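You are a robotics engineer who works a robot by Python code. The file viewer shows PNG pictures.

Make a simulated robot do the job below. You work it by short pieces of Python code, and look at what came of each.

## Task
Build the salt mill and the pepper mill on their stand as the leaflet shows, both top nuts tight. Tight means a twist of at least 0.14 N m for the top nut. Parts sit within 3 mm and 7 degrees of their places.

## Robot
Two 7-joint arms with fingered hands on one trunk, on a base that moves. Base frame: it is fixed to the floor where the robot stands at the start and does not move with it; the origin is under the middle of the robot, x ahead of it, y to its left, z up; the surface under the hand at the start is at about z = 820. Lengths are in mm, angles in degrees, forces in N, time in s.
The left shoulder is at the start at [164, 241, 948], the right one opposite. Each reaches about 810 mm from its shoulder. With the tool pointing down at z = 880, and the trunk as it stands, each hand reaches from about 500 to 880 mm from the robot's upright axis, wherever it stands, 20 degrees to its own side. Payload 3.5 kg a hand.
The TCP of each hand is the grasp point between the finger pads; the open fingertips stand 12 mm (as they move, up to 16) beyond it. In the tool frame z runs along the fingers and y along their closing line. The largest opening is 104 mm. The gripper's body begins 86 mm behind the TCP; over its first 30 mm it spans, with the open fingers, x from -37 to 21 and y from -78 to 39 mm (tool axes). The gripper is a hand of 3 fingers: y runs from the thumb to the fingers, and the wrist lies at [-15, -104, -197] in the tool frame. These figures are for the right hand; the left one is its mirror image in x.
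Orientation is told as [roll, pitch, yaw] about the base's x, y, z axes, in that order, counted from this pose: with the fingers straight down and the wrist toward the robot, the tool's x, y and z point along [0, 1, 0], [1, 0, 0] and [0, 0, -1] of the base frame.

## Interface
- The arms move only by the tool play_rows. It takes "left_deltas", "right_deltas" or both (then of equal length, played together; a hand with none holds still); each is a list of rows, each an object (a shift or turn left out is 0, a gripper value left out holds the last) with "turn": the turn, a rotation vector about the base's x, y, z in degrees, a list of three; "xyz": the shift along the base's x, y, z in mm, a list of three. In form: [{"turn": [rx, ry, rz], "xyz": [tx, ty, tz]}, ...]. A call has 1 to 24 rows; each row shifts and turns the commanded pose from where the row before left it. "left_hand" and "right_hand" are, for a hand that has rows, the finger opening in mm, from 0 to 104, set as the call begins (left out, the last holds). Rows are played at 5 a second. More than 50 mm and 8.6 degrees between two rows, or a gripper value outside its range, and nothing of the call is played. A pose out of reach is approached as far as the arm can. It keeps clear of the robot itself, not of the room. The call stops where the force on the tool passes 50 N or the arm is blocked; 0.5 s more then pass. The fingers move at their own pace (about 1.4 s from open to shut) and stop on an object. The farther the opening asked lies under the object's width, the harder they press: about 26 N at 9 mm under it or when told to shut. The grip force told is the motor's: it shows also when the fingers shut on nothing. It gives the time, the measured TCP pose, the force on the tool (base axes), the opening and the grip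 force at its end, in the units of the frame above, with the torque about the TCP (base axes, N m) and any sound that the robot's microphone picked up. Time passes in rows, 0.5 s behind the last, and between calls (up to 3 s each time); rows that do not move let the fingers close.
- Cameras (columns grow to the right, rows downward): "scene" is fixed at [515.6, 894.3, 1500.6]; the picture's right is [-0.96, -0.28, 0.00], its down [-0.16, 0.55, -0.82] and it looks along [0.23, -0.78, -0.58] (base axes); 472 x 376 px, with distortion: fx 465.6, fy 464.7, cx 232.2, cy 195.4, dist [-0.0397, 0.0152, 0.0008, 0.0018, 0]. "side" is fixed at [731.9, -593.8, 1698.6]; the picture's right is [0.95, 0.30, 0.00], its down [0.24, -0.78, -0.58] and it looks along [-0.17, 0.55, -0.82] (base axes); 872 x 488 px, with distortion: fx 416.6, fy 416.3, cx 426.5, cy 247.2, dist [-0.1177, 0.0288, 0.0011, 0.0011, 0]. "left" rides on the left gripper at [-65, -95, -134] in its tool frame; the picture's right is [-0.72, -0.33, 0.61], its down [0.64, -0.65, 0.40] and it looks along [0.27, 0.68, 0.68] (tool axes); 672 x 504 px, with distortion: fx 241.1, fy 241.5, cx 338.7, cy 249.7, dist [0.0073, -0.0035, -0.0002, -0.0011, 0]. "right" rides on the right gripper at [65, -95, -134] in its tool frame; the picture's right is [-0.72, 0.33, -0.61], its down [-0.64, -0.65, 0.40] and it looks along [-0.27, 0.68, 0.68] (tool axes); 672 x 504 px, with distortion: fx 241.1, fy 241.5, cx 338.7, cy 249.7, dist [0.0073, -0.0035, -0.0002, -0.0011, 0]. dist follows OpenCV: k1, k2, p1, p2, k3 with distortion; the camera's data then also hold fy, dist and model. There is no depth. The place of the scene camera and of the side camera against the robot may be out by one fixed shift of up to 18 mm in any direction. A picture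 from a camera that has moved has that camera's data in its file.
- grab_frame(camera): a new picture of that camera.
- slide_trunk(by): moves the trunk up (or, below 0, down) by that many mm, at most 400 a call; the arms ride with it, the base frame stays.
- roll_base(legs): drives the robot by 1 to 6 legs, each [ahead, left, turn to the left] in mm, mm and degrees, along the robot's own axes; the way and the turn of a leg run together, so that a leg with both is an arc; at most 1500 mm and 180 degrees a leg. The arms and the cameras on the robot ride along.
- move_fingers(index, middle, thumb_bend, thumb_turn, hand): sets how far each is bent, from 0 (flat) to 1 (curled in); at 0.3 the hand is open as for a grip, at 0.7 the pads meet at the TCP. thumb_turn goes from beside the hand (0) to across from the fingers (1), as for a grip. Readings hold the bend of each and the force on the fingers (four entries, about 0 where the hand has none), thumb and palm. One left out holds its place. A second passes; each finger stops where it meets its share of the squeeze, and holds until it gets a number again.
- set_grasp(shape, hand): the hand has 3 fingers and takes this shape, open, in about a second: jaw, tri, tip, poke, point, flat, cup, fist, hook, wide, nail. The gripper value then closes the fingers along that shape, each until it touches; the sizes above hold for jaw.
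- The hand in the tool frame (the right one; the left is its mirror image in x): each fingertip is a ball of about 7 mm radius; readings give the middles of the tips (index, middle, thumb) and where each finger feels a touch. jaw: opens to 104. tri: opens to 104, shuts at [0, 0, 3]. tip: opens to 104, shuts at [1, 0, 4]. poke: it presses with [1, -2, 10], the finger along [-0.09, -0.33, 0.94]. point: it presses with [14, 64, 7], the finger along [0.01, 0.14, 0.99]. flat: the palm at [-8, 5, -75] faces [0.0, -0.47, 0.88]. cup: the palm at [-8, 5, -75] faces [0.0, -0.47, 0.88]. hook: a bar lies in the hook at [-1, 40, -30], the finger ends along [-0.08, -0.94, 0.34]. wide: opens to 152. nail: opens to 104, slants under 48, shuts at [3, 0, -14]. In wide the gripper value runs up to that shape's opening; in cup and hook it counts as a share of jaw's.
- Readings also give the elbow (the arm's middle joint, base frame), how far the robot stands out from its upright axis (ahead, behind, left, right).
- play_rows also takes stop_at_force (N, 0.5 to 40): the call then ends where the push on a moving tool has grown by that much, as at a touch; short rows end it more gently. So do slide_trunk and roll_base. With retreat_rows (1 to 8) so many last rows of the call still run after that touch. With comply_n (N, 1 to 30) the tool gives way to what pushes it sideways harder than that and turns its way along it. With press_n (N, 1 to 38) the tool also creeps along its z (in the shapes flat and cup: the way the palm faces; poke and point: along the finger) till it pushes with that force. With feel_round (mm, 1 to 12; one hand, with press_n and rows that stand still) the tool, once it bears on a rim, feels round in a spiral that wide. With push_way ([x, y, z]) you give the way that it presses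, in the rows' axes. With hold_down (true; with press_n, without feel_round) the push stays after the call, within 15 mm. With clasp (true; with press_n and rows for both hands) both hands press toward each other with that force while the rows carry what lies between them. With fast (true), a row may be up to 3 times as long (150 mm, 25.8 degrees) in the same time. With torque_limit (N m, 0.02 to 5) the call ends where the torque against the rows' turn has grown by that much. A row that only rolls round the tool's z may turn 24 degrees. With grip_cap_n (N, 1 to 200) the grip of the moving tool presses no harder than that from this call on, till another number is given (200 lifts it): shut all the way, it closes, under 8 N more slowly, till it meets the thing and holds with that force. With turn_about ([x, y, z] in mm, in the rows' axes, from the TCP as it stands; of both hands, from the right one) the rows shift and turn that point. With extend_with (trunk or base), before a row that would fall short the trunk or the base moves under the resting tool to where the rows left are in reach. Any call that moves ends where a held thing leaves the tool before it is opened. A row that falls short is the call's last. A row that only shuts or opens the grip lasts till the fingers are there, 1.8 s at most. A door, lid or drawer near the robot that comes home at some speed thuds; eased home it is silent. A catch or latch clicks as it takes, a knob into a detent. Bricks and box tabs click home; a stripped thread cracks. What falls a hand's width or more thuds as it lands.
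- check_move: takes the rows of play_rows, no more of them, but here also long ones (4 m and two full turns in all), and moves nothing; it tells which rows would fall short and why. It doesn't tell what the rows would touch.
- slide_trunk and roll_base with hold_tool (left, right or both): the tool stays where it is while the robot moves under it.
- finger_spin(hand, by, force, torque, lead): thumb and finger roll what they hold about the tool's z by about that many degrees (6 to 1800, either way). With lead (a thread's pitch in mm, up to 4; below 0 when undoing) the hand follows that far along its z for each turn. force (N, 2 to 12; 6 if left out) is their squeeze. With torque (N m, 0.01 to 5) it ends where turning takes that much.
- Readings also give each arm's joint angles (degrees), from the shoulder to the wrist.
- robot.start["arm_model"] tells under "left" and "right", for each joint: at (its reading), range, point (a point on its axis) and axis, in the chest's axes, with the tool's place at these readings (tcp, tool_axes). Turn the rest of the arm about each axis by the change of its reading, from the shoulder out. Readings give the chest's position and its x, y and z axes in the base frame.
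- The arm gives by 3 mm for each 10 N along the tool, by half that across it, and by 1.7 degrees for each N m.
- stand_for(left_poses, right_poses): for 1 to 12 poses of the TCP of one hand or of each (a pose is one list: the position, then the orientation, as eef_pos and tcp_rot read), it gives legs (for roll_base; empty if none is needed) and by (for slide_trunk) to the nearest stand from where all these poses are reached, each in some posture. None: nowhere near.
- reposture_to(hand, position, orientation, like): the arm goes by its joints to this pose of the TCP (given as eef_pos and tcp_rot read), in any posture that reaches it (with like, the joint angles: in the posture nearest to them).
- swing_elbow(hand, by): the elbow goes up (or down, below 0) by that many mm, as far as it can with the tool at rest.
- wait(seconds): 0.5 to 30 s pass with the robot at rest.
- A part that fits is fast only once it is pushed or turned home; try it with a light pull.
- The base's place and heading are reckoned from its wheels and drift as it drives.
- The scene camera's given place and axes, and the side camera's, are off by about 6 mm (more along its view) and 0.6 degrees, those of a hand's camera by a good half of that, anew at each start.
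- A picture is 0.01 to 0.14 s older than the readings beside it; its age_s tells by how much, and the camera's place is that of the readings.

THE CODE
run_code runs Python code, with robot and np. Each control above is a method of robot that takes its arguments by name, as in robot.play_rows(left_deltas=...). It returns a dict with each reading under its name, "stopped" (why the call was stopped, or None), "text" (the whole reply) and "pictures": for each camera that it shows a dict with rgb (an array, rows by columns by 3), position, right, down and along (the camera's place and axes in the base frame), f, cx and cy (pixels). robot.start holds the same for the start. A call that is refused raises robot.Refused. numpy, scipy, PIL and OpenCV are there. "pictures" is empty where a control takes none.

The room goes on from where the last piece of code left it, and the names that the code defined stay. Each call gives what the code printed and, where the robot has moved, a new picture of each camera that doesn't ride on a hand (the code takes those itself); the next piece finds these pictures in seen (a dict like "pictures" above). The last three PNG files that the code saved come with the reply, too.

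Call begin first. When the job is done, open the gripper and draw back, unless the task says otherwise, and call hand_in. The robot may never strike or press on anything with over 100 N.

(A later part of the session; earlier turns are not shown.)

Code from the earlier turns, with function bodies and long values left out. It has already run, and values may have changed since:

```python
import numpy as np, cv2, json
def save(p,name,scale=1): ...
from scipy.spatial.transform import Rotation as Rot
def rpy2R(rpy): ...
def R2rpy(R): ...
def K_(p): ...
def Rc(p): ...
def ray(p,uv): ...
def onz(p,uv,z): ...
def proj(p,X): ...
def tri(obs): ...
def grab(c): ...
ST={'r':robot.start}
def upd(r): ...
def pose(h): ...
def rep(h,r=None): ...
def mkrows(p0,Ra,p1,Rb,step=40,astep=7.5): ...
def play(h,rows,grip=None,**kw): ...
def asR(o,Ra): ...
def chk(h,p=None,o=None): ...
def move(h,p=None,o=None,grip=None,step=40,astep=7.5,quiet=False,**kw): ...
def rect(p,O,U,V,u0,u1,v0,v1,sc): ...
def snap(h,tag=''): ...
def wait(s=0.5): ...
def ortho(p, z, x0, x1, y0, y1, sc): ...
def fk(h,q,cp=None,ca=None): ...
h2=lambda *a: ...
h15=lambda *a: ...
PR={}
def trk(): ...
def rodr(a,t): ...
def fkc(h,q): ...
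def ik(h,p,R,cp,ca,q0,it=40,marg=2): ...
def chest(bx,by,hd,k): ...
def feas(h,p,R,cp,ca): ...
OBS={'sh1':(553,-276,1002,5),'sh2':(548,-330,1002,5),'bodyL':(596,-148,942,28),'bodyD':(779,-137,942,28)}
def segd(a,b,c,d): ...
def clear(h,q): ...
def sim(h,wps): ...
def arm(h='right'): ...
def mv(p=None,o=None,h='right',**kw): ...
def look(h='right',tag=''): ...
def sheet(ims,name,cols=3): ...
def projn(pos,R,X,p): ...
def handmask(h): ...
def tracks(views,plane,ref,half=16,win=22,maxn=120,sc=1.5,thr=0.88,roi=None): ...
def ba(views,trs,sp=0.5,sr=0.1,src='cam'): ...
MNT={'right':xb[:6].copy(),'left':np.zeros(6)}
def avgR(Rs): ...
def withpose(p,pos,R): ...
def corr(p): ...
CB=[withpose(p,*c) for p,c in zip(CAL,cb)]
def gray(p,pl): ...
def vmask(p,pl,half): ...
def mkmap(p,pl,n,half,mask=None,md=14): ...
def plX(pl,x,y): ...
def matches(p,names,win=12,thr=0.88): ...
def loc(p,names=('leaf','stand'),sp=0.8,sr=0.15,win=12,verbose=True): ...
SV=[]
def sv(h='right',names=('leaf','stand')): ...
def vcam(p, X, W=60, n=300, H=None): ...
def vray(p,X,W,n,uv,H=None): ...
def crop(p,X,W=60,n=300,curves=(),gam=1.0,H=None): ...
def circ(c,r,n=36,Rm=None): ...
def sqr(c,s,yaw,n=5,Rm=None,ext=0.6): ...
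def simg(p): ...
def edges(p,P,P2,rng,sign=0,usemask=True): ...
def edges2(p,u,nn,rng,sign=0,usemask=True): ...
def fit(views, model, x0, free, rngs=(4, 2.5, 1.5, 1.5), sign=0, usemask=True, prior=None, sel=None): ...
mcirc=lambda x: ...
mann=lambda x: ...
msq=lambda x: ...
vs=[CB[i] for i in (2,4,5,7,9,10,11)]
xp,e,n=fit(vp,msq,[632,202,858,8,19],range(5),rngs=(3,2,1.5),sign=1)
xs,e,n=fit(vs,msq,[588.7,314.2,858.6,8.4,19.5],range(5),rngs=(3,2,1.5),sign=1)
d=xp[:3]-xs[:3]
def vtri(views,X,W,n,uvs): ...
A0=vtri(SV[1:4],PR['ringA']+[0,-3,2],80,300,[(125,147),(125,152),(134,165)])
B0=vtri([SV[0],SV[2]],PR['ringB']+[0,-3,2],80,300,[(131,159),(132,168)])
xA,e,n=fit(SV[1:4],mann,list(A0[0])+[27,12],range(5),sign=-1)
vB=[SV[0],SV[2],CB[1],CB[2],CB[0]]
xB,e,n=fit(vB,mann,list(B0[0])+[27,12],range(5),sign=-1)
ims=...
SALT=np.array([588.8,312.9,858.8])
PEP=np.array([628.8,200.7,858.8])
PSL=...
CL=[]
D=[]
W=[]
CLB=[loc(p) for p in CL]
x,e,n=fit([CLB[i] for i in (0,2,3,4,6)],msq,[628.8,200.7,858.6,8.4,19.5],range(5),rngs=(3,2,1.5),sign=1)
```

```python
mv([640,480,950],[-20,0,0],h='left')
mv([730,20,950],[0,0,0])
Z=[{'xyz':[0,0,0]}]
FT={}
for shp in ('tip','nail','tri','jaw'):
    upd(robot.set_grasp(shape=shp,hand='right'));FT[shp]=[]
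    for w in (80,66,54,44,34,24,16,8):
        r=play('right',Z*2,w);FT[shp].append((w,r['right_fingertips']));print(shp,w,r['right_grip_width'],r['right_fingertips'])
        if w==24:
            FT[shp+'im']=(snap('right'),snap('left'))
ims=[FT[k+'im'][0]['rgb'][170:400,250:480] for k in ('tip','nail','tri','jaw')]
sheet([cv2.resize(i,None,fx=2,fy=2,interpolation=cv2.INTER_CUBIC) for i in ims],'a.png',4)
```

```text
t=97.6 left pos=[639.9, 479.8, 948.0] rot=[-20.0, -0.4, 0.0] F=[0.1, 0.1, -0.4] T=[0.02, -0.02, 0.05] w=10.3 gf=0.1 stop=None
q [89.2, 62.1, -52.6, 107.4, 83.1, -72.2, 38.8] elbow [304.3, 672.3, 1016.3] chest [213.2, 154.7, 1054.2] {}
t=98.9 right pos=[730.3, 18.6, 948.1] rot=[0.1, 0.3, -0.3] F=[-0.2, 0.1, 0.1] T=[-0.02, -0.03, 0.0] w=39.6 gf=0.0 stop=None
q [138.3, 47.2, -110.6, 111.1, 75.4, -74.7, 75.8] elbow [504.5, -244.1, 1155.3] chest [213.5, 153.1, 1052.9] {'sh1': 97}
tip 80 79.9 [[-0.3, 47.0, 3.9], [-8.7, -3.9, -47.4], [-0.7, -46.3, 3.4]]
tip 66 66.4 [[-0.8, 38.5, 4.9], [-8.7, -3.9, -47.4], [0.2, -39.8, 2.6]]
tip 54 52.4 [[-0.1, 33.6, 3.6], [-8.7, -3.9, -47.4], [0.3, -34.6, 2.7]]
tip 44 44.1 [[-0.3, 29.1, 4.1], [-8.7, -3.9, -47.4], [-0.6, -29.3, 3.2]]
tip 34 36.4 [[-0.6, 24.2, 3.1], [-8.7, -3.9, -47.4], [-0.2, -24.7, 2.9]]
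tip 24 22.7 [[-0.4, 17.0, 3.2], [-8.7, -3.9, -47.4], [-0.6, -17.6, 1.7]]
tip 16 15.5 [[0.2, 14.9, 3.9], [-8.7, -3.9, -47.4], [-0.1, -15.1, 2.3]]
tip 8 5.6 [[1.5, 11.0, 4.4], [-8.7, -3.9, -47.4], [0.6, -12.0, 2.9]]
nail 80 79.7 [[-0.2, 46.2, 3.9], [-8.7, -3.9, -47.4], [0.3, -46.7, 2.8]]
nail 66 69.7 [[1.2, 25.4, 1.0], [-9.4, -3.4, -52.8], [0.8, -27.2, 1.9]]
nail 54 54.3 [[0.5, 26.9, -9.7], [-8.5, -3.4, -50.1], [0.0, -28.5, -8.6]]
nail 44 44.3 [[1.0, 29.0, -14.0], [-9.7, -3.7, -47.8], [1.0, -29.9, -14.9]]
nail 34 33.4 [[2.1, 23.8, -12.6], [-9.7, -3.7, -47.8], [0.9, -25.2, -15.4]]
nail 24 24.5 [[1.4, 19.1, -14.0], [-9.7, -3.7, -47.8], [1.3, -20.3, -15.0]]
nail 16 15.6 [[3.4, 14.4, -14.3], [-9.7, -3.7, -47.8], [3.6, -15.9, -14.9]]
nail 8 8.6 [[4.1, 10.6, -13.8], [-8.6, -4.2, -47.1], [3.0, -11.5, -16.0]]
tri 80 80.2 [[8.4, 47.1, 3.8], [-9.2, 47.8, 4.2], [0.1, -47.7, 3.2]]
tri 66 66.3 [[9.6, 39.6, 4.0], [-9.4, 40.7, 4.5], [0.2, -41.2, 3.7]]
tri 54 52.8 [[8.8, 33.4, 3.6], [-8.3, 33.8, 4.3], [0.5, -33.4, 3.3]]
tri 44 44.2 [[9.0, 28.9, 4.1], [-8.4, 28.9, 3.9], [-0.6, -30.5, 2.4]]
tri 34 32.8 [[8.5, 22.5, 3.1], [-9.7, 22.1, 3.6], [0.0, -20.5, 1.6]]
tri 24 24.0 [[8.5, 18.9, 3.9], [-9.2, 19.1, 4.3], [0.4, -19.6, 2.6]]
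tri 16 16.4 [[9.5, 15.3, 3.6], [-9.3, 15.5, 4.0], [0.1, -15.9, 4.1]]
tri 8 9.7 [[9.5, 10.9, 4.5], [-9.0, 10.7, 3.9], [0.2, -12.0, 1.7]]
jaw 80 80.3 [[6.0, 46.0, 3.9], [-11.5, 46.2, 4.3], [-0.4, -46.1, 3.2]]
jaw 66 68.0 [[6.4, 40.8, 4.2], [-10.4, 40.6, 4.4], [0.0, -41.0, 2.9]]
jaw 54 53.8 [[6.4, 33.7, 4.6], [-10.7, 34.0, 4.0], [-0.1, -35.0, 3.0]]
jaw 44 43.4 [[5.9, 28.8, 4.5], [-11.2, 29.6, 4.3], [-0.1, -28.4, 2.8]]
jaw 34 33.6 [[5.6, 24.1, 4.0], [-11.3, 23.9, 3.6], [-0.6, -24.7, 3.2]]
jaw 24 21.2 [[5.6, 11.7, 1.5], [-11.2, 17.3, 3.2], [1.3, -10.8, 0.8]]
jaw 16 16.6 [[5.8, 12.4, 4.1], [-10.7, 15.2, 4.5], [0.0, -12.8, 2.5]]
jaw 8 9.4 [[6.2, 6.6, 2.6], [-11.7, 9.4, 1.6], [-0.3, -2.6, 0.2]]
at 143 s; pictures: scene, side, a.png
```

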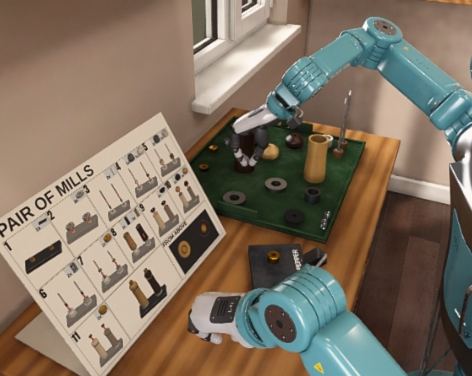

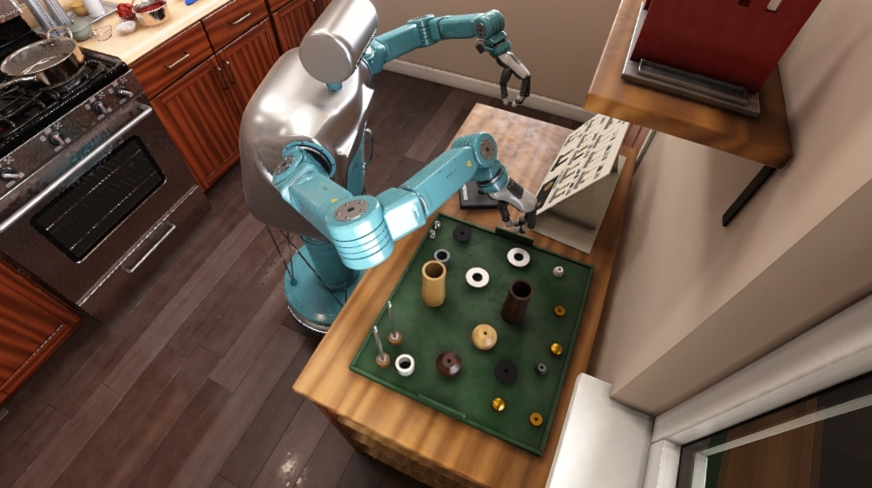

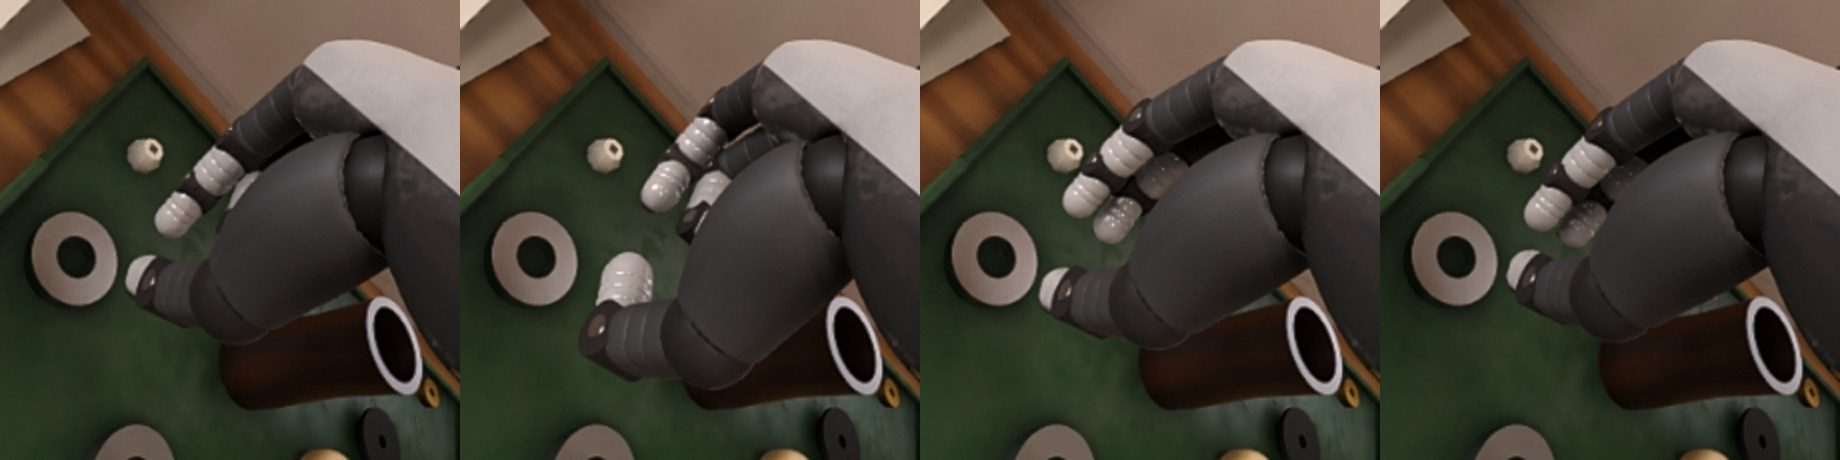

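```python
def here(h='right',names=('leaf','stand'),verbose=True):
    wait(0.5);p=loc(snap(h),names,verbose=verbose);return p
def rel(d,h='right',turn=None,n=1,grip=None,**kw):
    row={'xyz':(np.array(d,float)/n).tolist()}
    if turn is not None: row['turn']=(np.array(turn,float)/n).tolist()
    r=play(h,[row]*n,grip,**kw);return r
def fing(h='right'):
    r=ST['r'];print('w',r[h+'_grip_width'],'gf',r[h+'_gripper_force'],'ff',r[h+'_finger forces'],'tips',r[h+'_fingertips'],[l for l in r['text'].split('\n') if 'sound' in l or 'touch' in l])
upd(robot.set_grasp(shape='tri',hand='right'))
play('right',Z*2,72)
mv([xA[0],xA[1],865],[0,0,0])
p=here()
d=np.r_[xA[:2]-p['tv'][:2],0];rel(d+[0,0,-15]);p=here()
r=rel([0,0,-14],n=7,stop_at_force=3);rep('right');fing()
p=here()
sheet([p['rgb'],crop(p,xA[:3],110,504,[mann(xA)[0]])],'a.png',2)
```

```text
t=146.4 right pos=[764.3, 19.3, 865.8] rot=[0.1, 0.0, 0.2] F=[0.5, 0.2, -0.5] T=[0.01, -0.05, -0.01] w=72.4 gf=0.1 stop=None
q [126.7, 45.8, -113.4, 106.5, 64.1, -66.3, 78.3] elbow [525.0, -238.9, 1114.8] chest [213.5, 153.2, 1052.9] {'sh1': 55, 'sh2': 80, 'bodyL': 71, 'bodyD': 94}
loc: too few 3
loc: too few 3
t=150.2 right pos=[764.8, 18.1, 840.2] rot=[0.0, -0.3, 0.1] F=[-0.5, -0.3, 0.1] T=[0.03, -0.02, -0.02] w=72.3 gf=0.0 stop=stopped in row 7 (right hand): the force on the tool changed by as much as was asked; the commanded pose now lies on the row's line, as far along as the tool got
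w 72.3 gf 0.0 ff [0.1, 0.9, 0.0, 0.1, 0.1, 0.0] tips [[8.5, 42.9, 4.5], [-7.5, 42.7, 4.0], [0.1, -43.9, 3.4]] ['right_touch: [-, [-13.6, 42.3, 12.2], -]']
loc: too few 1
at 151 s; pictures: scene, side, a.png
```

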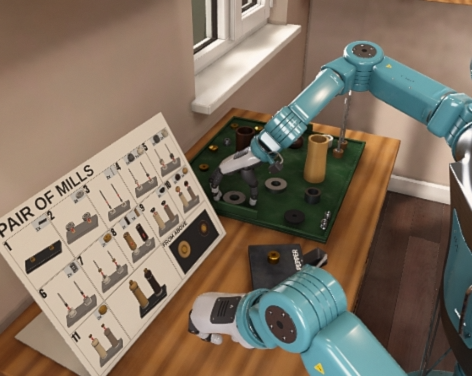

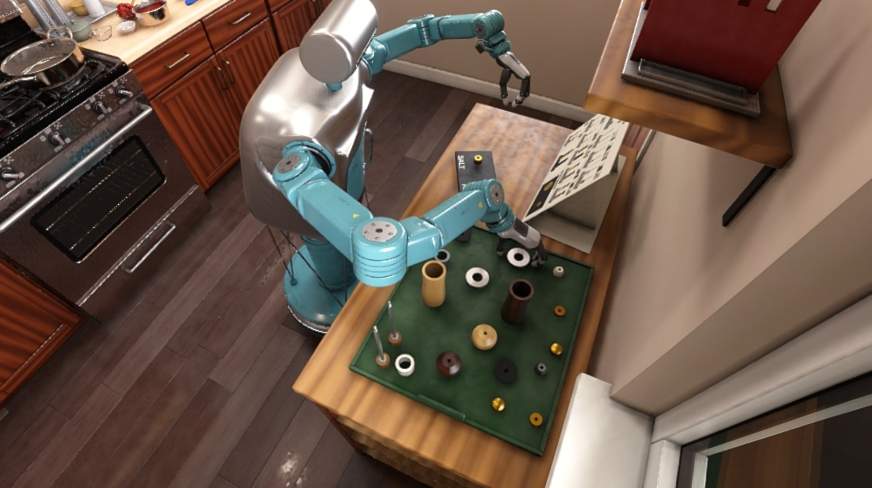

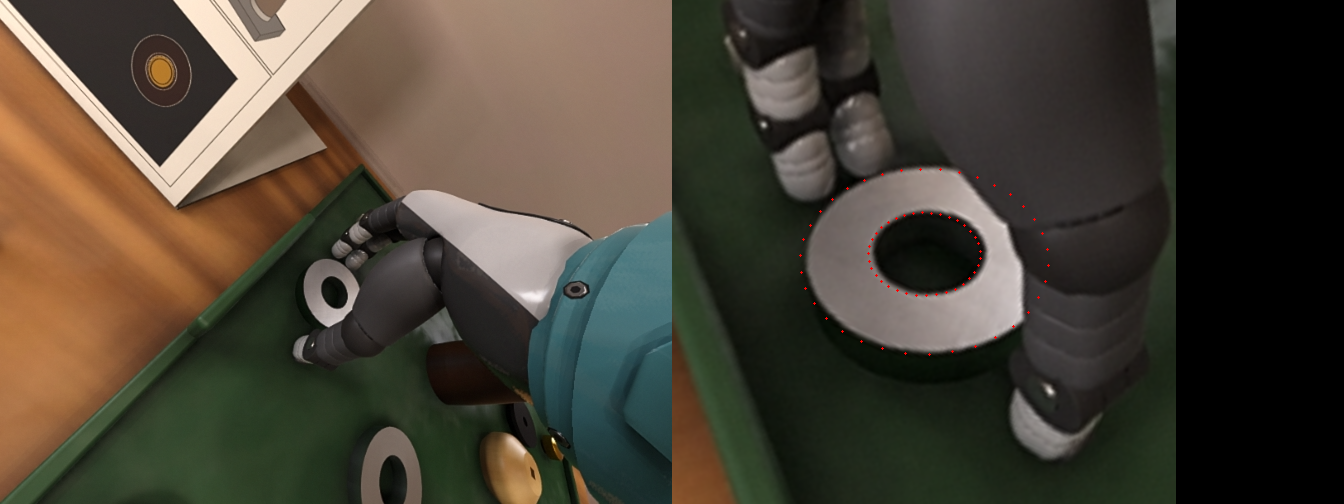

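```python
rel([0,0,1.0])
r=play('right',Z*6,40,grip_cap_n=15);rep('right');fing()
rel([0,0,24],n=4);rep('right');fing()
rel([0,0,50],n=2);p=here();rep('right');fing()
def toolview(p):
    # same picture, expressed in a frame fixed to the tool (TCP origin)
    q=dict(p);q['position']=p['Rv'].T@(p['position']-p['tv']);q['right'],q['down'],q['along']=Rc(p)@p['Rv'];return q
def tiltR(a,b): return Rot.from_euler('xy',[a,b],degrees=True).as_matrix()
mannT=lambda x:(np.vstack([circ(x[:3],x[3],Rm=tiltR(*x[5:7])),circ(x[:3],x[4],Rm=tiltR(*x[5:7]))]),np.vstack([circ(x[:3],x[3]+.1,Rm=tiltR(*x[5:7])),circ(x[:3],x[4]-.1,Rm=tiltR(*x[5:7]))]))
x,e,n=fit([p],mannT,list(p['tv']+[0,0,1])+[27,12.1,0,0],[0,1,2,5,6],sign=-1,usemask=False);print(x,e,n,'in tool',p['Rv'].T@(x[:3]-p['tv']))
sheet([p['rgb'],crop(p,x[:3],110,504,[mannT(x)[0]])],'a.png',2)
```

```text
t=153.2 right pos=[764.3, 17.1, 842.1] rot=[0.0, -0.2, 0.2] F=[0.7, 1.1, 0.7] T=[0.01, -0.01, 0.01] w=45.7 gf=15.0 stop=None
w 45.7 gf 15.0 ff [7.2, 7.8, 0.0, 0.1, 14.7, 0.0] tips [[9.2, 28.2, 4.5], [-8.8, 28.5, 4.4], [-0.1, -32.3, 2.9]] ['right_touch: [[7.5, 24.8, 4.3], [-7.5, 25.8, 4.4], [-0.5, -27.0, 2.9]]']
t=154.6 right pos=[763.3, 17.8, 864.8] rot=[0.0, -0.2, 0.1] F=[0.3, 0.0, 0.1] T=[0.02, -0.03, 0.04] w=45.7 gf=14.2 stop=None
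w 45.7 gf 14.2 ff [7.0, 7.8, 0.0, 0.0, 14.8, 0.1] tips [[9.2, 28.2, 4.5], [-8.8, 28.5, 4.4], [-0.1, -32.3, 2.9]] ['right_touch: [[7.4, 25.1, 3.4], [-8.6, 25.9, 3.6], [-1.0, -27.0, 2.8]]']
loc {'leaf': (23, 0.05)} tcp [763.42  18.86 914.28] rpy [ 0.18 -0.2   0.26] d [-0.41  1.61  0.41]
t=156.0 right pos=[764.3, 16.6, 913.1] rot=[0.0, -0.2, 0.2] F=[-0.7, -0.4, -0.6] T=[-0.01, -0.02, -0.02] w=45.6 gf=15.4 stop=None
w 45.6 gf 15.4 ff [7.6, 7.7, 0.1, 0.0, 14.9, 0.0] tips [[9.2, 28.2, 4.5], [-8.8, 28.5, 4.4], [-0.1, -32.3, 2.9]] ['right_touch: [[6.9, 25.1, 4.8], [-8.2, 26.1, 3.8], [0.4, -26.8, 3.2]]']
[761.89  17.61 915.88  27.    12.1    0.72   0.58] 0.14876888552584103 55 in tool [-1.24 -1.53 -1.61]
at 156 s; pictures: scene, side, a.png
```

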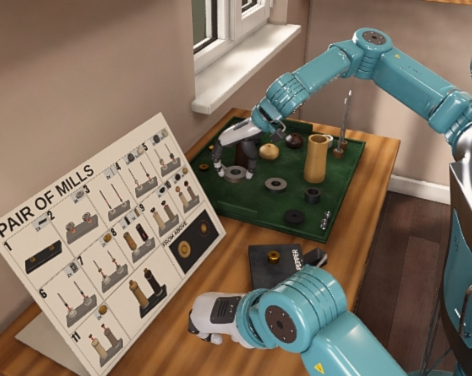

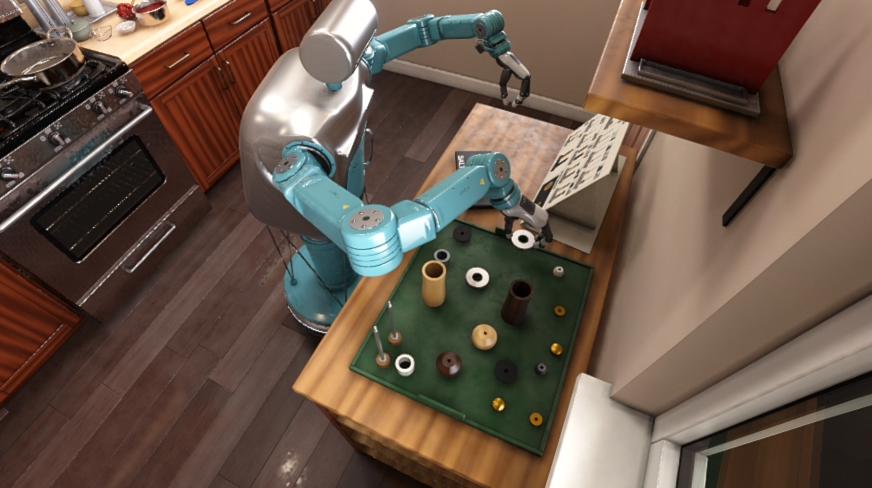

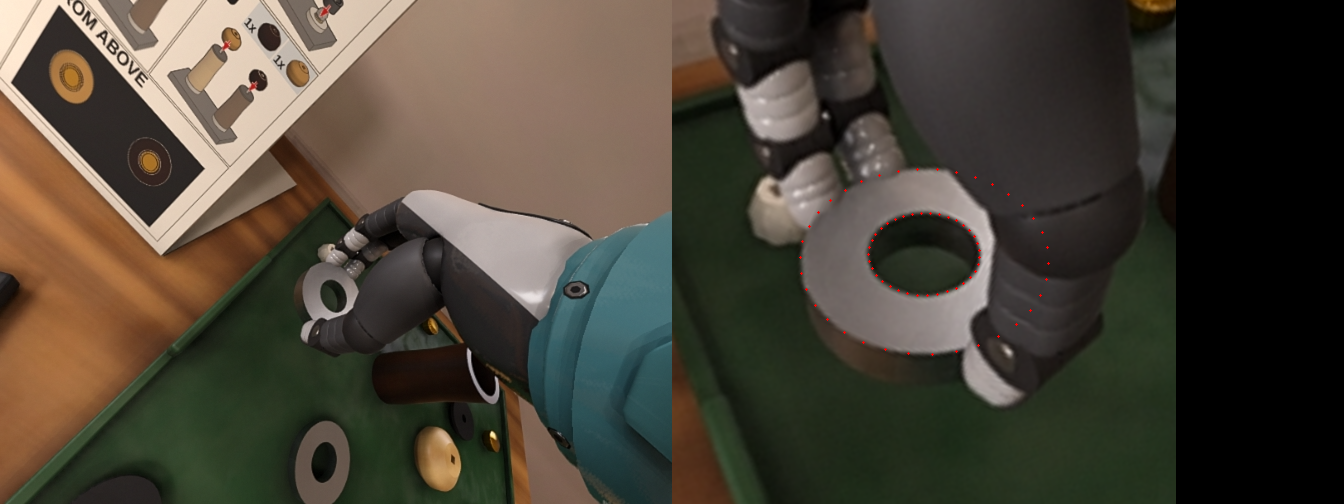

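```python
def servo(pt,X,Rg=None,tol=0.25,it=6,h='right',ztol=0.6,names=('leaf','stand'),verbose=True):
    X=np.array(X,float)
    for k in range(it+1):
        p=here(h,names,verbose=False);cur=p['tv']+p['Rv']@pt;e=X-cur
        rv=np.zeros(3) if Rg is None else Rot.from_matrix(Rg@p['Rv'].T).as_rotvec(degrees=True)
        if verbose:print('  servo',k,'err',e,'rot',rv)
        if (np.linalg.norm(e[:2])<tol and abs(e[2])<ztol and np.linalg.norm(rv)<0.5) or k==it:break
        if np.linalg.norm(rv)<0.3:rv=np.zeros(3)
        Rn=Rot.from_rotvec(rv,degrees=True).as_matrix()@p['Rv'];d=X-Rn@pt-p['tv']
        n=int(max(1,np.ceil(np.linalg.norm(d)/20),np.ceil(np.linalg.norm(rv)/6)));r=rel(d,h,turn=rv,n=n)
        if r['stopped']:rep(h);break
    return p
pt=p['Rv'].T@(x[:3]-p['tv'])
mv([660,100,915],[0,0,10]);mv([SALT[0],SALT[1],890],[0,0,25])
p=here();pl=here('left')
x,e,n=fit([p],mannT,list(p['tv']+p['Rv']@pt)+[27,12.1,0,0],[0,1,2,5,6],sign=-1,usemask=False);print(x,e,n,'in tool',p['Rv'].T@(x[:3]-p['tv']))
x2,e,n=fit([p,pl],mannT,x,[0,1,2,5,6],sign=-1,usemask=False);print(x2,e,n,'in tool',p['Rv'].T@(x2[:3]-p['tv']))
sheet([p['rgb'],crop(p,x[:3],110,504,[mannT(x2)[0]]),pl['rgb'],crop(pl,x[:3],110,504,[mannT(x2)[0]])],'a.png',2)
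```

```text
t=157.9 right pos=[659.3, 102.1, 916.0] rot=[0.1, 0.2, 9.9] F=[0.4, 0.1, 0.2] T=[0.01, 0.03, 0.01] w=45.6 gf=15.3 stop=None
q [131.9, 39.1, -105.7, 122.7, 69.9, -76.2, 87.4] elbow [530.1, -206.3, 1149.0] chest [213.9, 153.7, 1054.8] {'sh1': 97}
t=159.6 right pos=[587.9, 313.3, 891.6] rot=[-0.1, -0.2, 25.0] F=[0.0, -0.6, -0.4] T=[0.01, -0.02, -0.03] w=45.3 gf=15.7 stop=None
q [127.0, 1.9, -101.5, 103.0, 69.8, -73.5, 92.3] elbow [554.0, -12.9, 1148.1] chest [213.9, 153.2, 1052.7] {}
loc {'leaf': (27, 0.1), 'stand': (20, 0.07)} tcp [588.96 312.41 891.89] rpy [-0.23 -0.18 24.97] d [ 1.32 -0.73  0.98]
loc {'leaf': (103, 0.1), 'stand': (7, 0.18)} tcp [638.73 476.58 947.8 ] rpy [-20.02   0.     0.08] d [ 0.16 -1.07  0.03]
[587.05 311.04 894.87  27.    12.1    0.71   0.24] 0.11234575432805331 46 in tool [-0.44 -2.3  -2.99]
[588.68 310.79 893.06  27.    12.1    0.23  -0.19] 0.2217753478587166 105 in tool [-1.35 -0.93 -1.17]
at 161 s; pictures: scene, side, a.png
```

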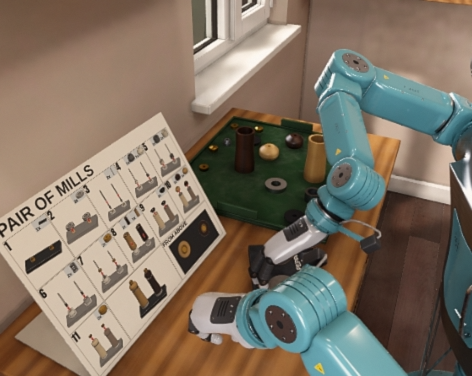

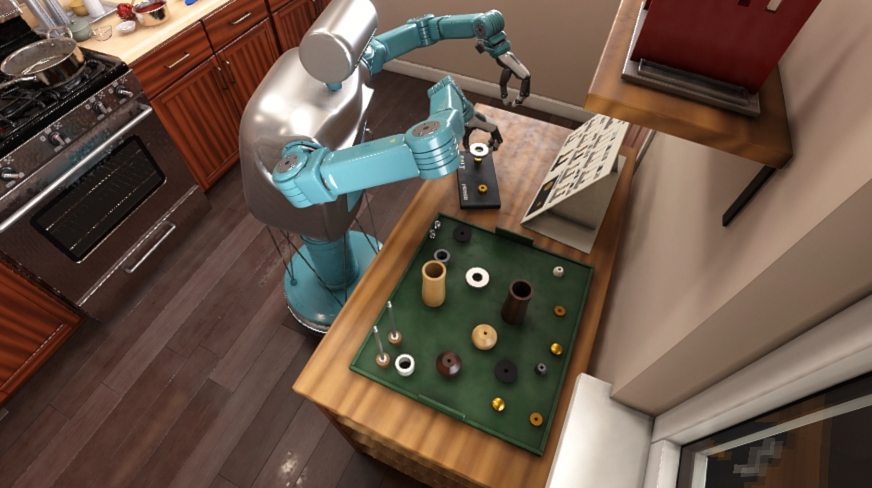

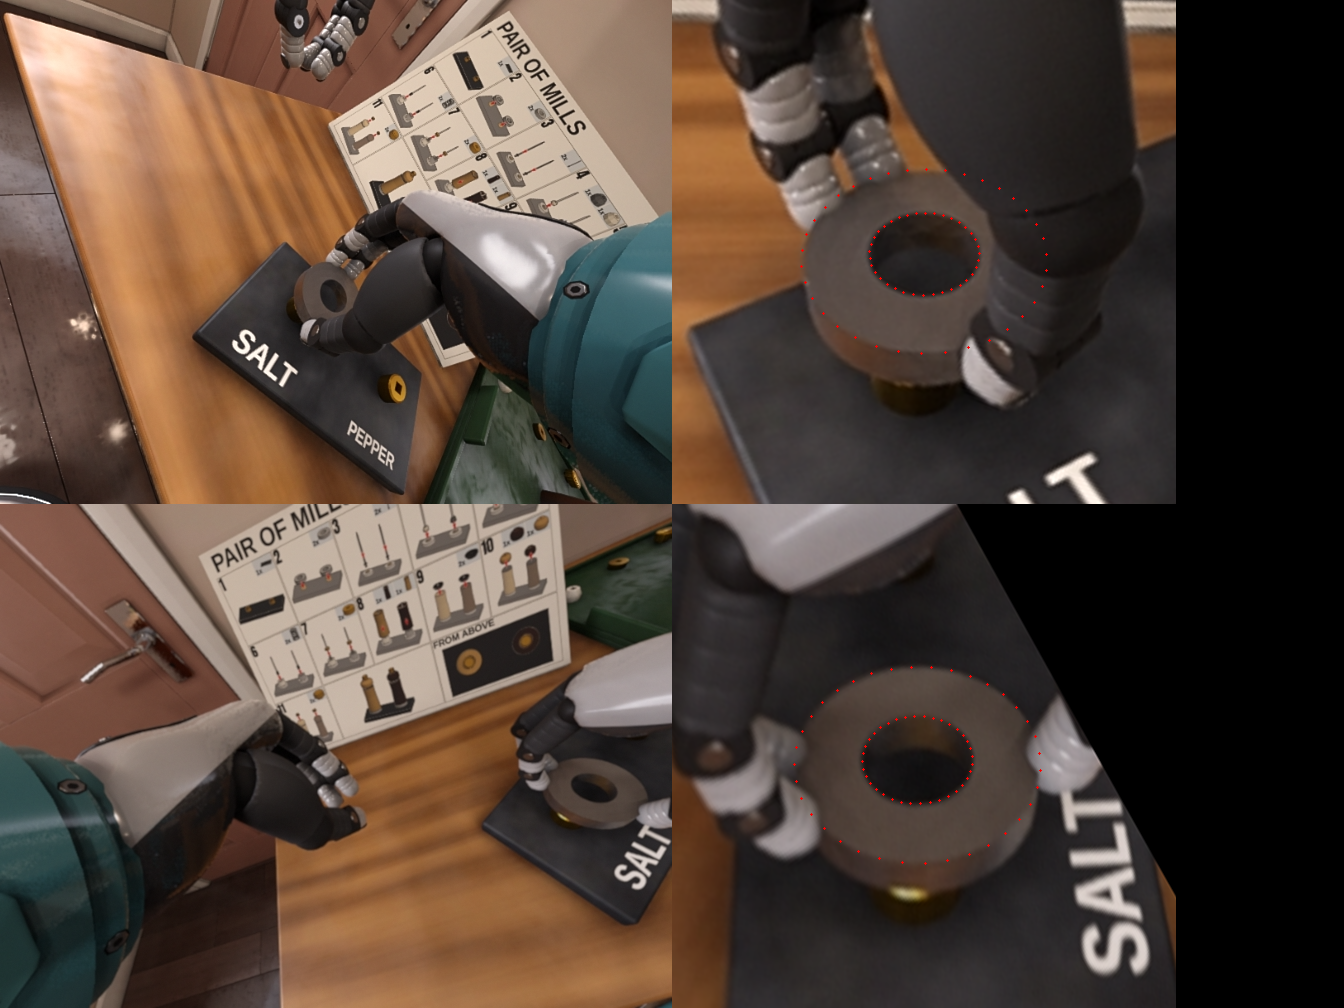

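```python
pt=p['Rv'].T@(x2[:3]-p['tv'])
p=servo(pt,SALT+[0,0,14.5])
r=rel([0,0,-20],n=10,stop_at_force=5);rep('right');fing()
p=here();pl=here('left');print('ring top',p['tv']+p['Rv']@pt)
sheet([crop(p,SALT,110,504),crop(pl,SALT,110,504)],'a.png',2)
```

```text
servo 0 err [  0.02   2.23 -19.75] rot [0. 0. 0.]
  servo 1 err [-0.5   0.24 -0.44] rot [0. 0. 0.]
  servo 2 err [-0.62  0.26 -0.51] rot [0. 0. 0.]
  servo 3 err [ 0.69 -0.51  0.56] rot [0. 0. 0.]
  servo 4 err [ 0.34  0.49 -0.31] rot [0. 0. 0.]
  servo 5 err [-0.59  0.17  0.95] rot [0. 0. 0.]
  servo 6 err [-0.04 -0.19 -0.57] rot [0. 0. 0.]
t=169.7 right pos=[588.2, 314.5, 851.6] rot=[-0.1, -0.2, 25.0] F=[-0.5, 0.4, 2.1] T=[-0.01, 0.01, -0.02] w=45.3 gf=14.9 stop=None
w 45.3 gf 14.9 ff [7.1, 7.9, 0.0, 0.0, 14.4, 0.1] tips [[9.6, 27.7, 4.0], [-9.7, 29.4, 4.5], [-0.3, -33.5, 3.7]] ['right_touch: [[6.8, 24.0, 4.6], [-7.2, 24.4, 4.2], [-0.8, -28.0, 3.3]]']
loc {'leaf': (38, 0.09), 'stand': (14, 0.09)} tcp [589.24 314.69 853.55] rpy [-0.17 -0.23 24.96] d [ 1.1  -0.65  1.79]
loc {'leaf': (103, 0.1), 'stand': (5, 0.06)} tcp [638.62 476.44 947.75] rpy [-20.02  -0.02   0.08] d [ 0.2  -1.11 -0.01]
ring top [588.97 313.07 854.72]
at 171 s; pictures: scene, side, a.png
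```

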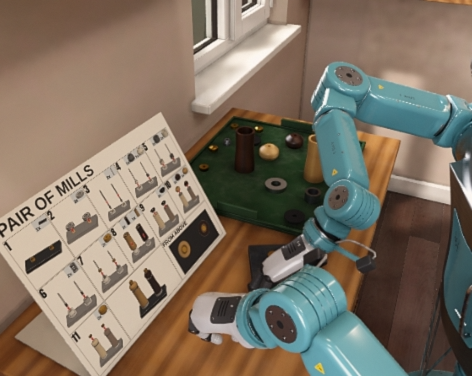

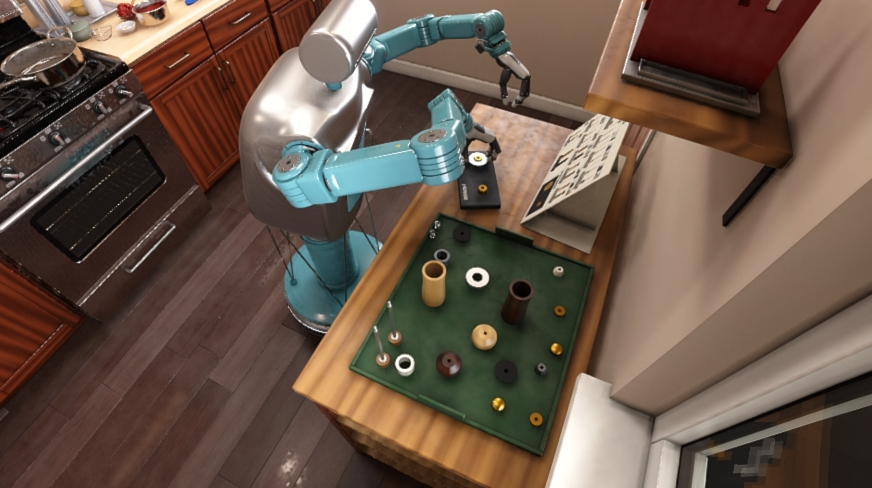

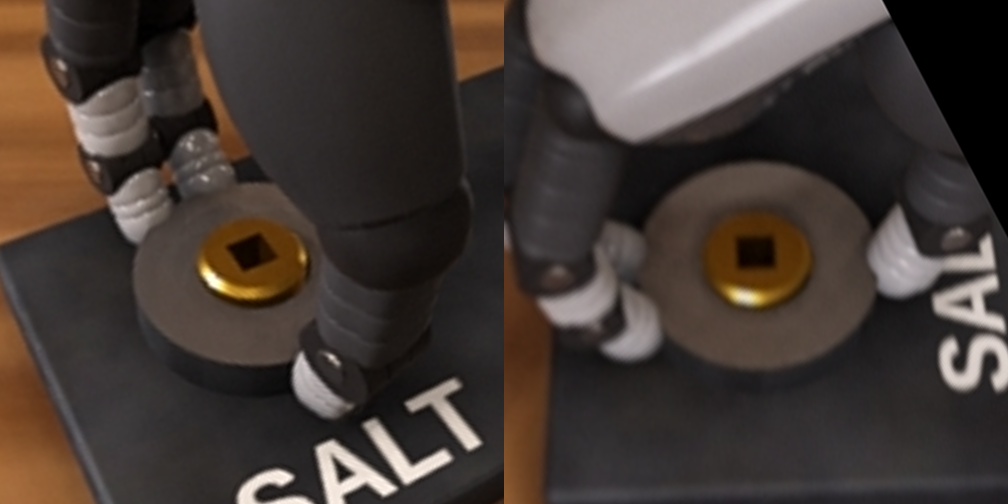

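```python
play('right',Z*4,68);rel([0,0,60],n=3);rep('right')
def servo(pt,X,Rg=None,tol=0.3,it=6,h='right',ztol=0.8,names=('leaf','stand'),verbose=True):
    X=np.array(X,float)
    for k in range(it+1):
        p=here(h,names,verbose=False);cur=p['tv']+p['Rv']@pt;e=X-cur
        rv=np.zeros(3) if Rg is None else Rot.from_matrix(Rg@p['Rv'].T).as_rotvec(degrees=True)
        if verbose:print('  servo',k,'err',e,'rot',rv)
        if (np.linalg.norm(e[:2])<tol and abs(e[2])<ztol and np.linalg.norm(rv)<0.6) or k==it:break
        if np.linalg.norm(rv)<0.45:rv=np.zeros(3)
        Rn=Rot.from_rotvec(rv,degrees=True).as_matrix()@p['Rv'];d=X-Rn@pt-p['tv']
        if np.linalg.norm(d)<1.5:
            d*=0.65
            if abs(e[2])<ztol:d[2]=0
        n=int(max(1,np.ceil(np.linalg.norm(d)/20),np.ceil(np.linalg.norm(rv)/6)));r=rel(d,h,turn=rv,n=n)
        if r['stopped']:rep(h);break
    return p
def handcaps(w,h='right'):
    a=w/2+7;C=[((9,a,4),(12,max(a+8,36),-35),9),((12,max(a+8,36),-35),(12,32,-78),11),((-9,a,4),(-12,max(a+8,36),-35),9),((-12,max(a+8,36),-35),(-14,32,-78),11),
     ((0,-a,3),(0,-max(a+6,34),-35),10),((0,-max(a+6,34),-35),(3,-30,-85),19),((-3,15,-90),(-8,-45,-125),29),((-10,-65,-140),(-15,-104,-197),45),((65,-95,-134),(60,-110,-160),24)]
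    m=np.array([1 if h=='right' else -1,1,1]);return [(np.array(p)*m,np.array(q)*m,r) for p,q,r in C]
def hclear(p,o,w,h='right',skip=(),lim=40):
    R=asR(o,None);out={}
    for k,(ox,oy,oz,rad) in OBS.items():
        if k in skip:continue
        best=(1e9,0)
        for i,(a,b,r_) in enumerate(handcaps(w,h)):
            P=np.array(p)+(a+(b-a)*np.linspace(0,1,12)[:,None])@R.T
            dr=np.maximum(np.hypot(P[:,0]-ox,P[:,1]-oy)-rad,0);dz=np.maximum(P[:,2]-oz,0);best=min(best,(int(np.hypot(dr,dz).min()-r_),i))
        if best[0]<lim:out[k]=best
    return out
OFF=np.array([1.5,3.7,3.5])
OBS={'sh1':(555,-273,1004,5),'sh2':(550,-327,1004,5),'bodyL':(598,-144,945,27),'bodyD':(781,-133,945,27),'burrD':(587,-45,854,19),'knobL':(732,-212,865,25),'knobD':(677,-294,865,25),'burrW':(596,-323,854,19)}
for y in (-40,-30,-20,-10,0,10,20):print(y,hclear([xB[0],xB[1],841],[0,0,y],70))
sim('right',[([660,100,930],[0,0,0]),([683,-69,930],[0,0,-15]),([683,-69,841],[0,0,-15])])
```

```text
t=173.9 right pos=[588.4, 314.8, 912.2] rot=[-0.1, -0.1, 25.0] F=[0.1, 0.1, -0.3] T=[0.01, -0.01, 0.02] w=67.8 gf=0.1 stop=None
-40 {'bodyD': (28, 1), 'burrD': (27, 5)}
-30 {'bodyL': (37, 7), 'bodyD': (29, 3), 'burrD': (22, 5)}
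-20 {'bodyL': (27, 7), 'bodyD': (27, 3), 'burrD': (20, 5)}
-10 {'bodyL': (17, 7), 'bodyD': (28, 3), 'burrD': (19, 5)}
0 {'bodyL': (9, 7), 'bodyD': (32, 3), 'burrD': (22, 5)}
10 {'bodyL': (2, 7), 'bodyD': (38, 3), 'burrD': (26, 5)}
20 {'bodyL': (-1, 7), 'burrD': (32, 5)}
[660, 100, 930] err 0 q [ 135.   36. -105.  121.   74.  -83.   96.] elbow [ 530. -192. 1161.] {}
[683, -69, 930] err 0 q [ 140.   63. -110.  126.   70.  -86.   86.] elbow [ 457. -309. 1122.] {'sh1': 76, 'bodyL': 58}
[683, -69, 841] err 0 q [ 129.   64. -117.  129.   56.  -79.   95.] elbow [ 468. -308. 1091.] {'sh1': 34, 'sh2': 52, 'bodyL': 17, 'burrD': 40}
at 174 s; pictures: scene, side
```

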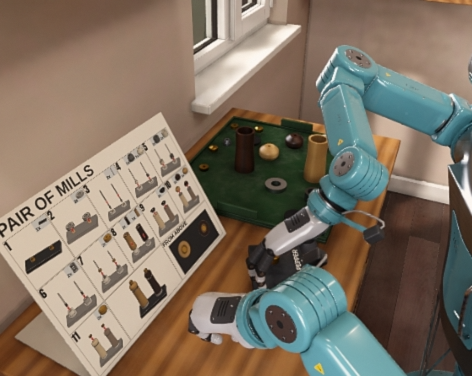

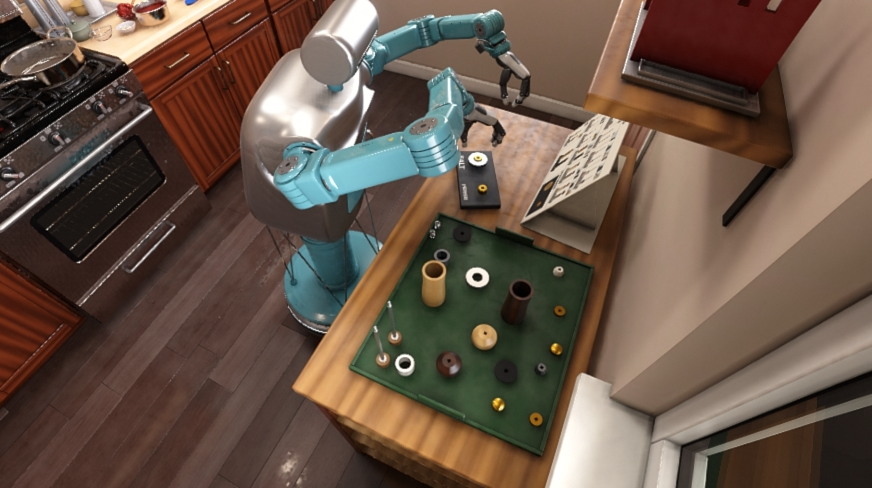

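```python
mv([660,100,930],[0,0,0],grip=70);mv([xB[0],xB[1]-1,930],[0,0,-25])
upd(robot.swing_elbow(hand='right',by=60));arm()
sim('right',[([683,-69,841],[0,0,-25])])
mv([xB[0],xB[1]-1,880],[0,0,-25]);p=here()
x,e,n=fit([p],mann,xB,[0,1],sign=-1);print(x,e,n)
sheet([p['rgb'],crop(p,x[:3],110,504,[mann(x)[0]])],'a.png',2)
```

```text
t=175.6 right pos=[658.2, 100.2, 929.3] rot=[0.2, -0.2, 0.1] F=[1.0, -0.1, 0.0] T=[-0.02, 0.03, -0.01] w=70.2 gf=0.1 stop=None
q [135.7, 35.8, -106.4, 121.4, 73.6, -81.6, 96.6] elbow [526.7, -192.2, 1166.1] chest [213.5, 152.5, 1051.3] {}
t=177.0 right pos=[683.7, -69.0, 929.2] rot=[0.1, 0.2, -25.0] F=[0.7, 0.6, 0.2] T=[0.02, 0.0, 0.01] w=70.2 gf=0.0 stop=None
q [137.5, 59.6, -110.3, 124.4, 70.2, -91.7, 97.1] elbow [472.0, -295.3, 1133.6] chest [214.0, 152.9, 1053.8] {'sh1': 79, 'sh2': 83, 'bodyL': 63}
q [158.9, 51.5, -136.5, 124.5, 76.8, -77.3, 101.3] elbow [451.2, -276.5, 1198.7] chest [214.1, 153.3, 1051.9] {'bodyL': 63}
[683, -69, 841] err 0 q [ 147.   50. -141.  127.   62.  -72.  114.] elbow [ 482. -267. 1165.] {'bodyL': 26, 'burrD': 41}
t=179.1 right pos=[683.3, -71.2, 881.5] rot=[0.0, 0.2, -25.0] F=[0.6, 0.0, 0.2] T=[-0.01, 0.01, 0.04] w=70.2 gf=0.1 stop=None
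q [148.2, 54.6, -133.1, 126.7, 67.4, -78.5, 105.8] elbow [469.8, -282.5, 1162.3] chest [213.8, 153.3, 1051.9] {'sh1': 90, 'bodyL': 35, 'bodyD': 90, 'burrD': 75}
loc: too few 0
[683.22 -70.68 842.23  27.11  11.88] 0.1930507292052721 27
at 180 s; pictures: scene, side, a.png
```

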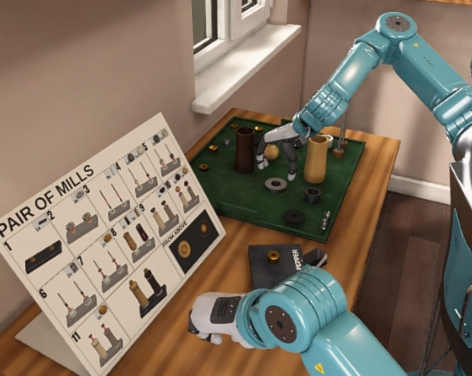

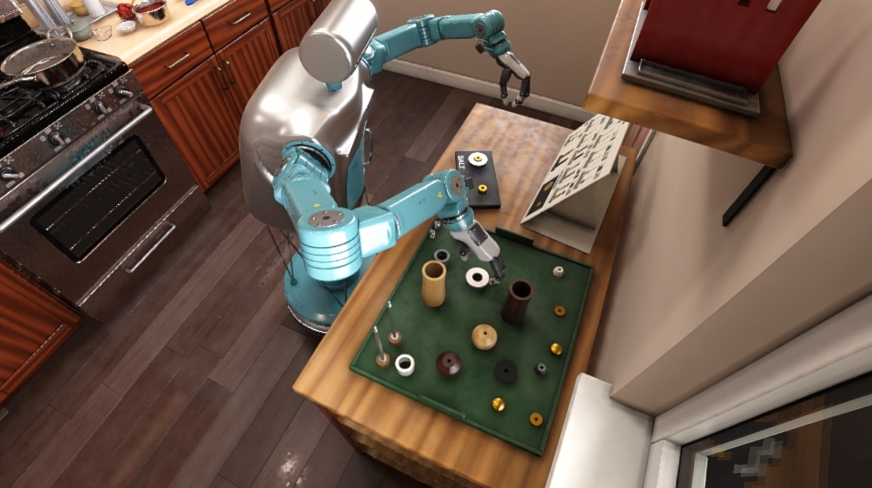

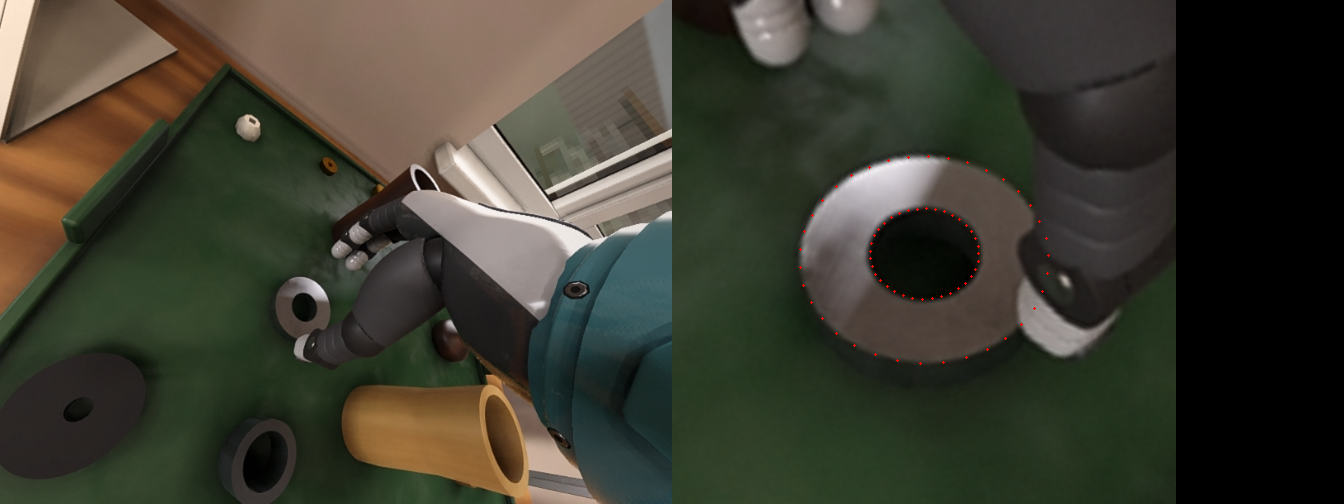

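```python
PX=[]
PX.append(p)
GC=np.array([-1.2,-1.0,0])  # where round things centre in the tri grasp (picture-based tool frame)
d=x[:3]-(p['tv']+p['Rv']@GC);d[2]=850-p['tv'][2]
rel(d,n=3,stop_at_force=4);rep('right')
rel([0,0,-14],n=7,stop_at_force=3);rep('right')
rel([0,0,1.0]);play('right',Z*6,40,grip_cap_n=15);fing()
rel([0,0,24],n=4);rel([0,0,70],n=3);rep('right');fing()
mv([650,100,930],[0,0,0]);mv([PEP[0],PEP[1]+1,885],[0,0,10])
mv([650,420,930],[-30,0,-10],h='left')
p=here();pl=here('left')
x2,e,n=fit([p,pl],mannT,list(p['tv']+p['Rv']@pt)+[27,12.1,0,0],[0,1,2,5,6],sign=0,usemask=False);print(x2,e,n,'in tool',p['Rv'].T@(x2[:3]-p['tv']))
sheet([p['rgb'],crop(p,x2[:3],110,504,[mannT(x2)[0]]),pl['rgb'],crop(pl,x2[:3],110,504,[mannT(x2)[0]])],'a.png',2)
```

```text
t=181.5 right pos=[685.1, -71.6, 849.2] rot=[-0.3, -0.1, -24.9] F=[0.5, -0.4, 0.2] T=[-0.01, 0.01, 0.0] w=70.2 gf=0.1 stop=None
t=183.5 right pos=[684.7, -71.2, 839.2] rot=[-0.3, -0.1, -25.0] F=[-0.8, 0.2, 1.2] T=[-0.03, -0.06, 0.01] w=70.3 gf=0.1 stop=stopped in row 7 (right hand): the force on the tool changed by as much as was asked; the commanded pose now lies on the row's line, as far along as the tool got
w 46.0 gf 14.5 ff [7.5, 7.9, 0.0, 0.0, 15.4, 0.1] tips [[9.5, 29.7, 3.8], [-8.5, 29.6, 4.5], [0.1, -32.2, 3.3]] ['right_touch: [[7.3, 24.7, 3.8], [-7.2, 25.7, 4.2], [-0.3, -27.6, 3.0]]']
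t=188.3 right pos=[683.2, -71.4, 933.6] rot=[-0.5, -0.1, -25.0] F=[0.5, -0.4, 0.1] T=[0.01, 0.01, -0.01] w=46.2 gf=15.1 stop=None
w 46.2 gf 15.1 ff [7.9, 6.7, 0.1, 0.0, 15.1, 0.0] tips [[9.5, 29.7, 3.8], [-10.0, 28.4, 4.5], [1.0, -32.2, 3.6]] ['right_touch: [[8.3, 25.6, 4.0], [-7.8, 24.6, 3.2], [0.8, -26.5, 3.4]]']
t=189.7 right pos=[651.7, 99.2, 931.1] rot=[0.2, 0.3, 0.0] F=[1.0, 0.3, -0.7] T=[0.0, 0.01, 0.01] w=45.9 gf=14.9 stop=None
q [139.8, 35.4, -108.2, 122.8, 76.5, -80.5, 97.8] elbow [523.8, -189.1, 1177.6] chest [216.5, 153.4, 1046.9] {}
t=190.8 right pos=[629.3, 202.6, 883.6] rot=[-0.3, -0.4, 10.2] F=[0.1, -0.3, 0.1] T=[0.02, -0.06, 0.04] w=45.9 gf=15.1 stop=None
q [130.5, 17.5, -108.0, 115.8, 68.5, -76.6, 102.7] elbow [555.2, -93.5, 1163.1] chest [213.6, 153.8, 1054.3] {}
t=191.8 left pos=[649.3, 421.8, 929.6] rot=[-30.0, -0.2, -10.1] F=[0.2, 0.6, -0.4] T=[-0.03, -0.02, 0.0] w=10.3 gf=0.0 stop=None
q [85.4, 56.4, -53.5, 102.5, 92.4, -65.2, 30.8] elbow [326.5, 660.3, 996.8] chest [213.6, 153.9, 1054.4] {}
loc {'leaf': (87, 0.05), 'stand': (19, 0.09)} tcp [629.03 203.07 885.55] rpy [ 0.2  -0.39 10.03] d [-0.29  0.05  1.24]
loc {'leaf': (98, 0.1), 'stand': (19, 0.08)} tcp [648.87 418.39 929.92] rpy [-29.98  -0.18 -10.09] d [ 0.09 -2.77 -0.09]
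[628.12 203.39 887.36  27.    12.1    0.6    0.36] 0.16899882772232194 125 in tool [ 0.48 -0.83 -1.81]
at 193 s; pictures: scene, side, a.png
```

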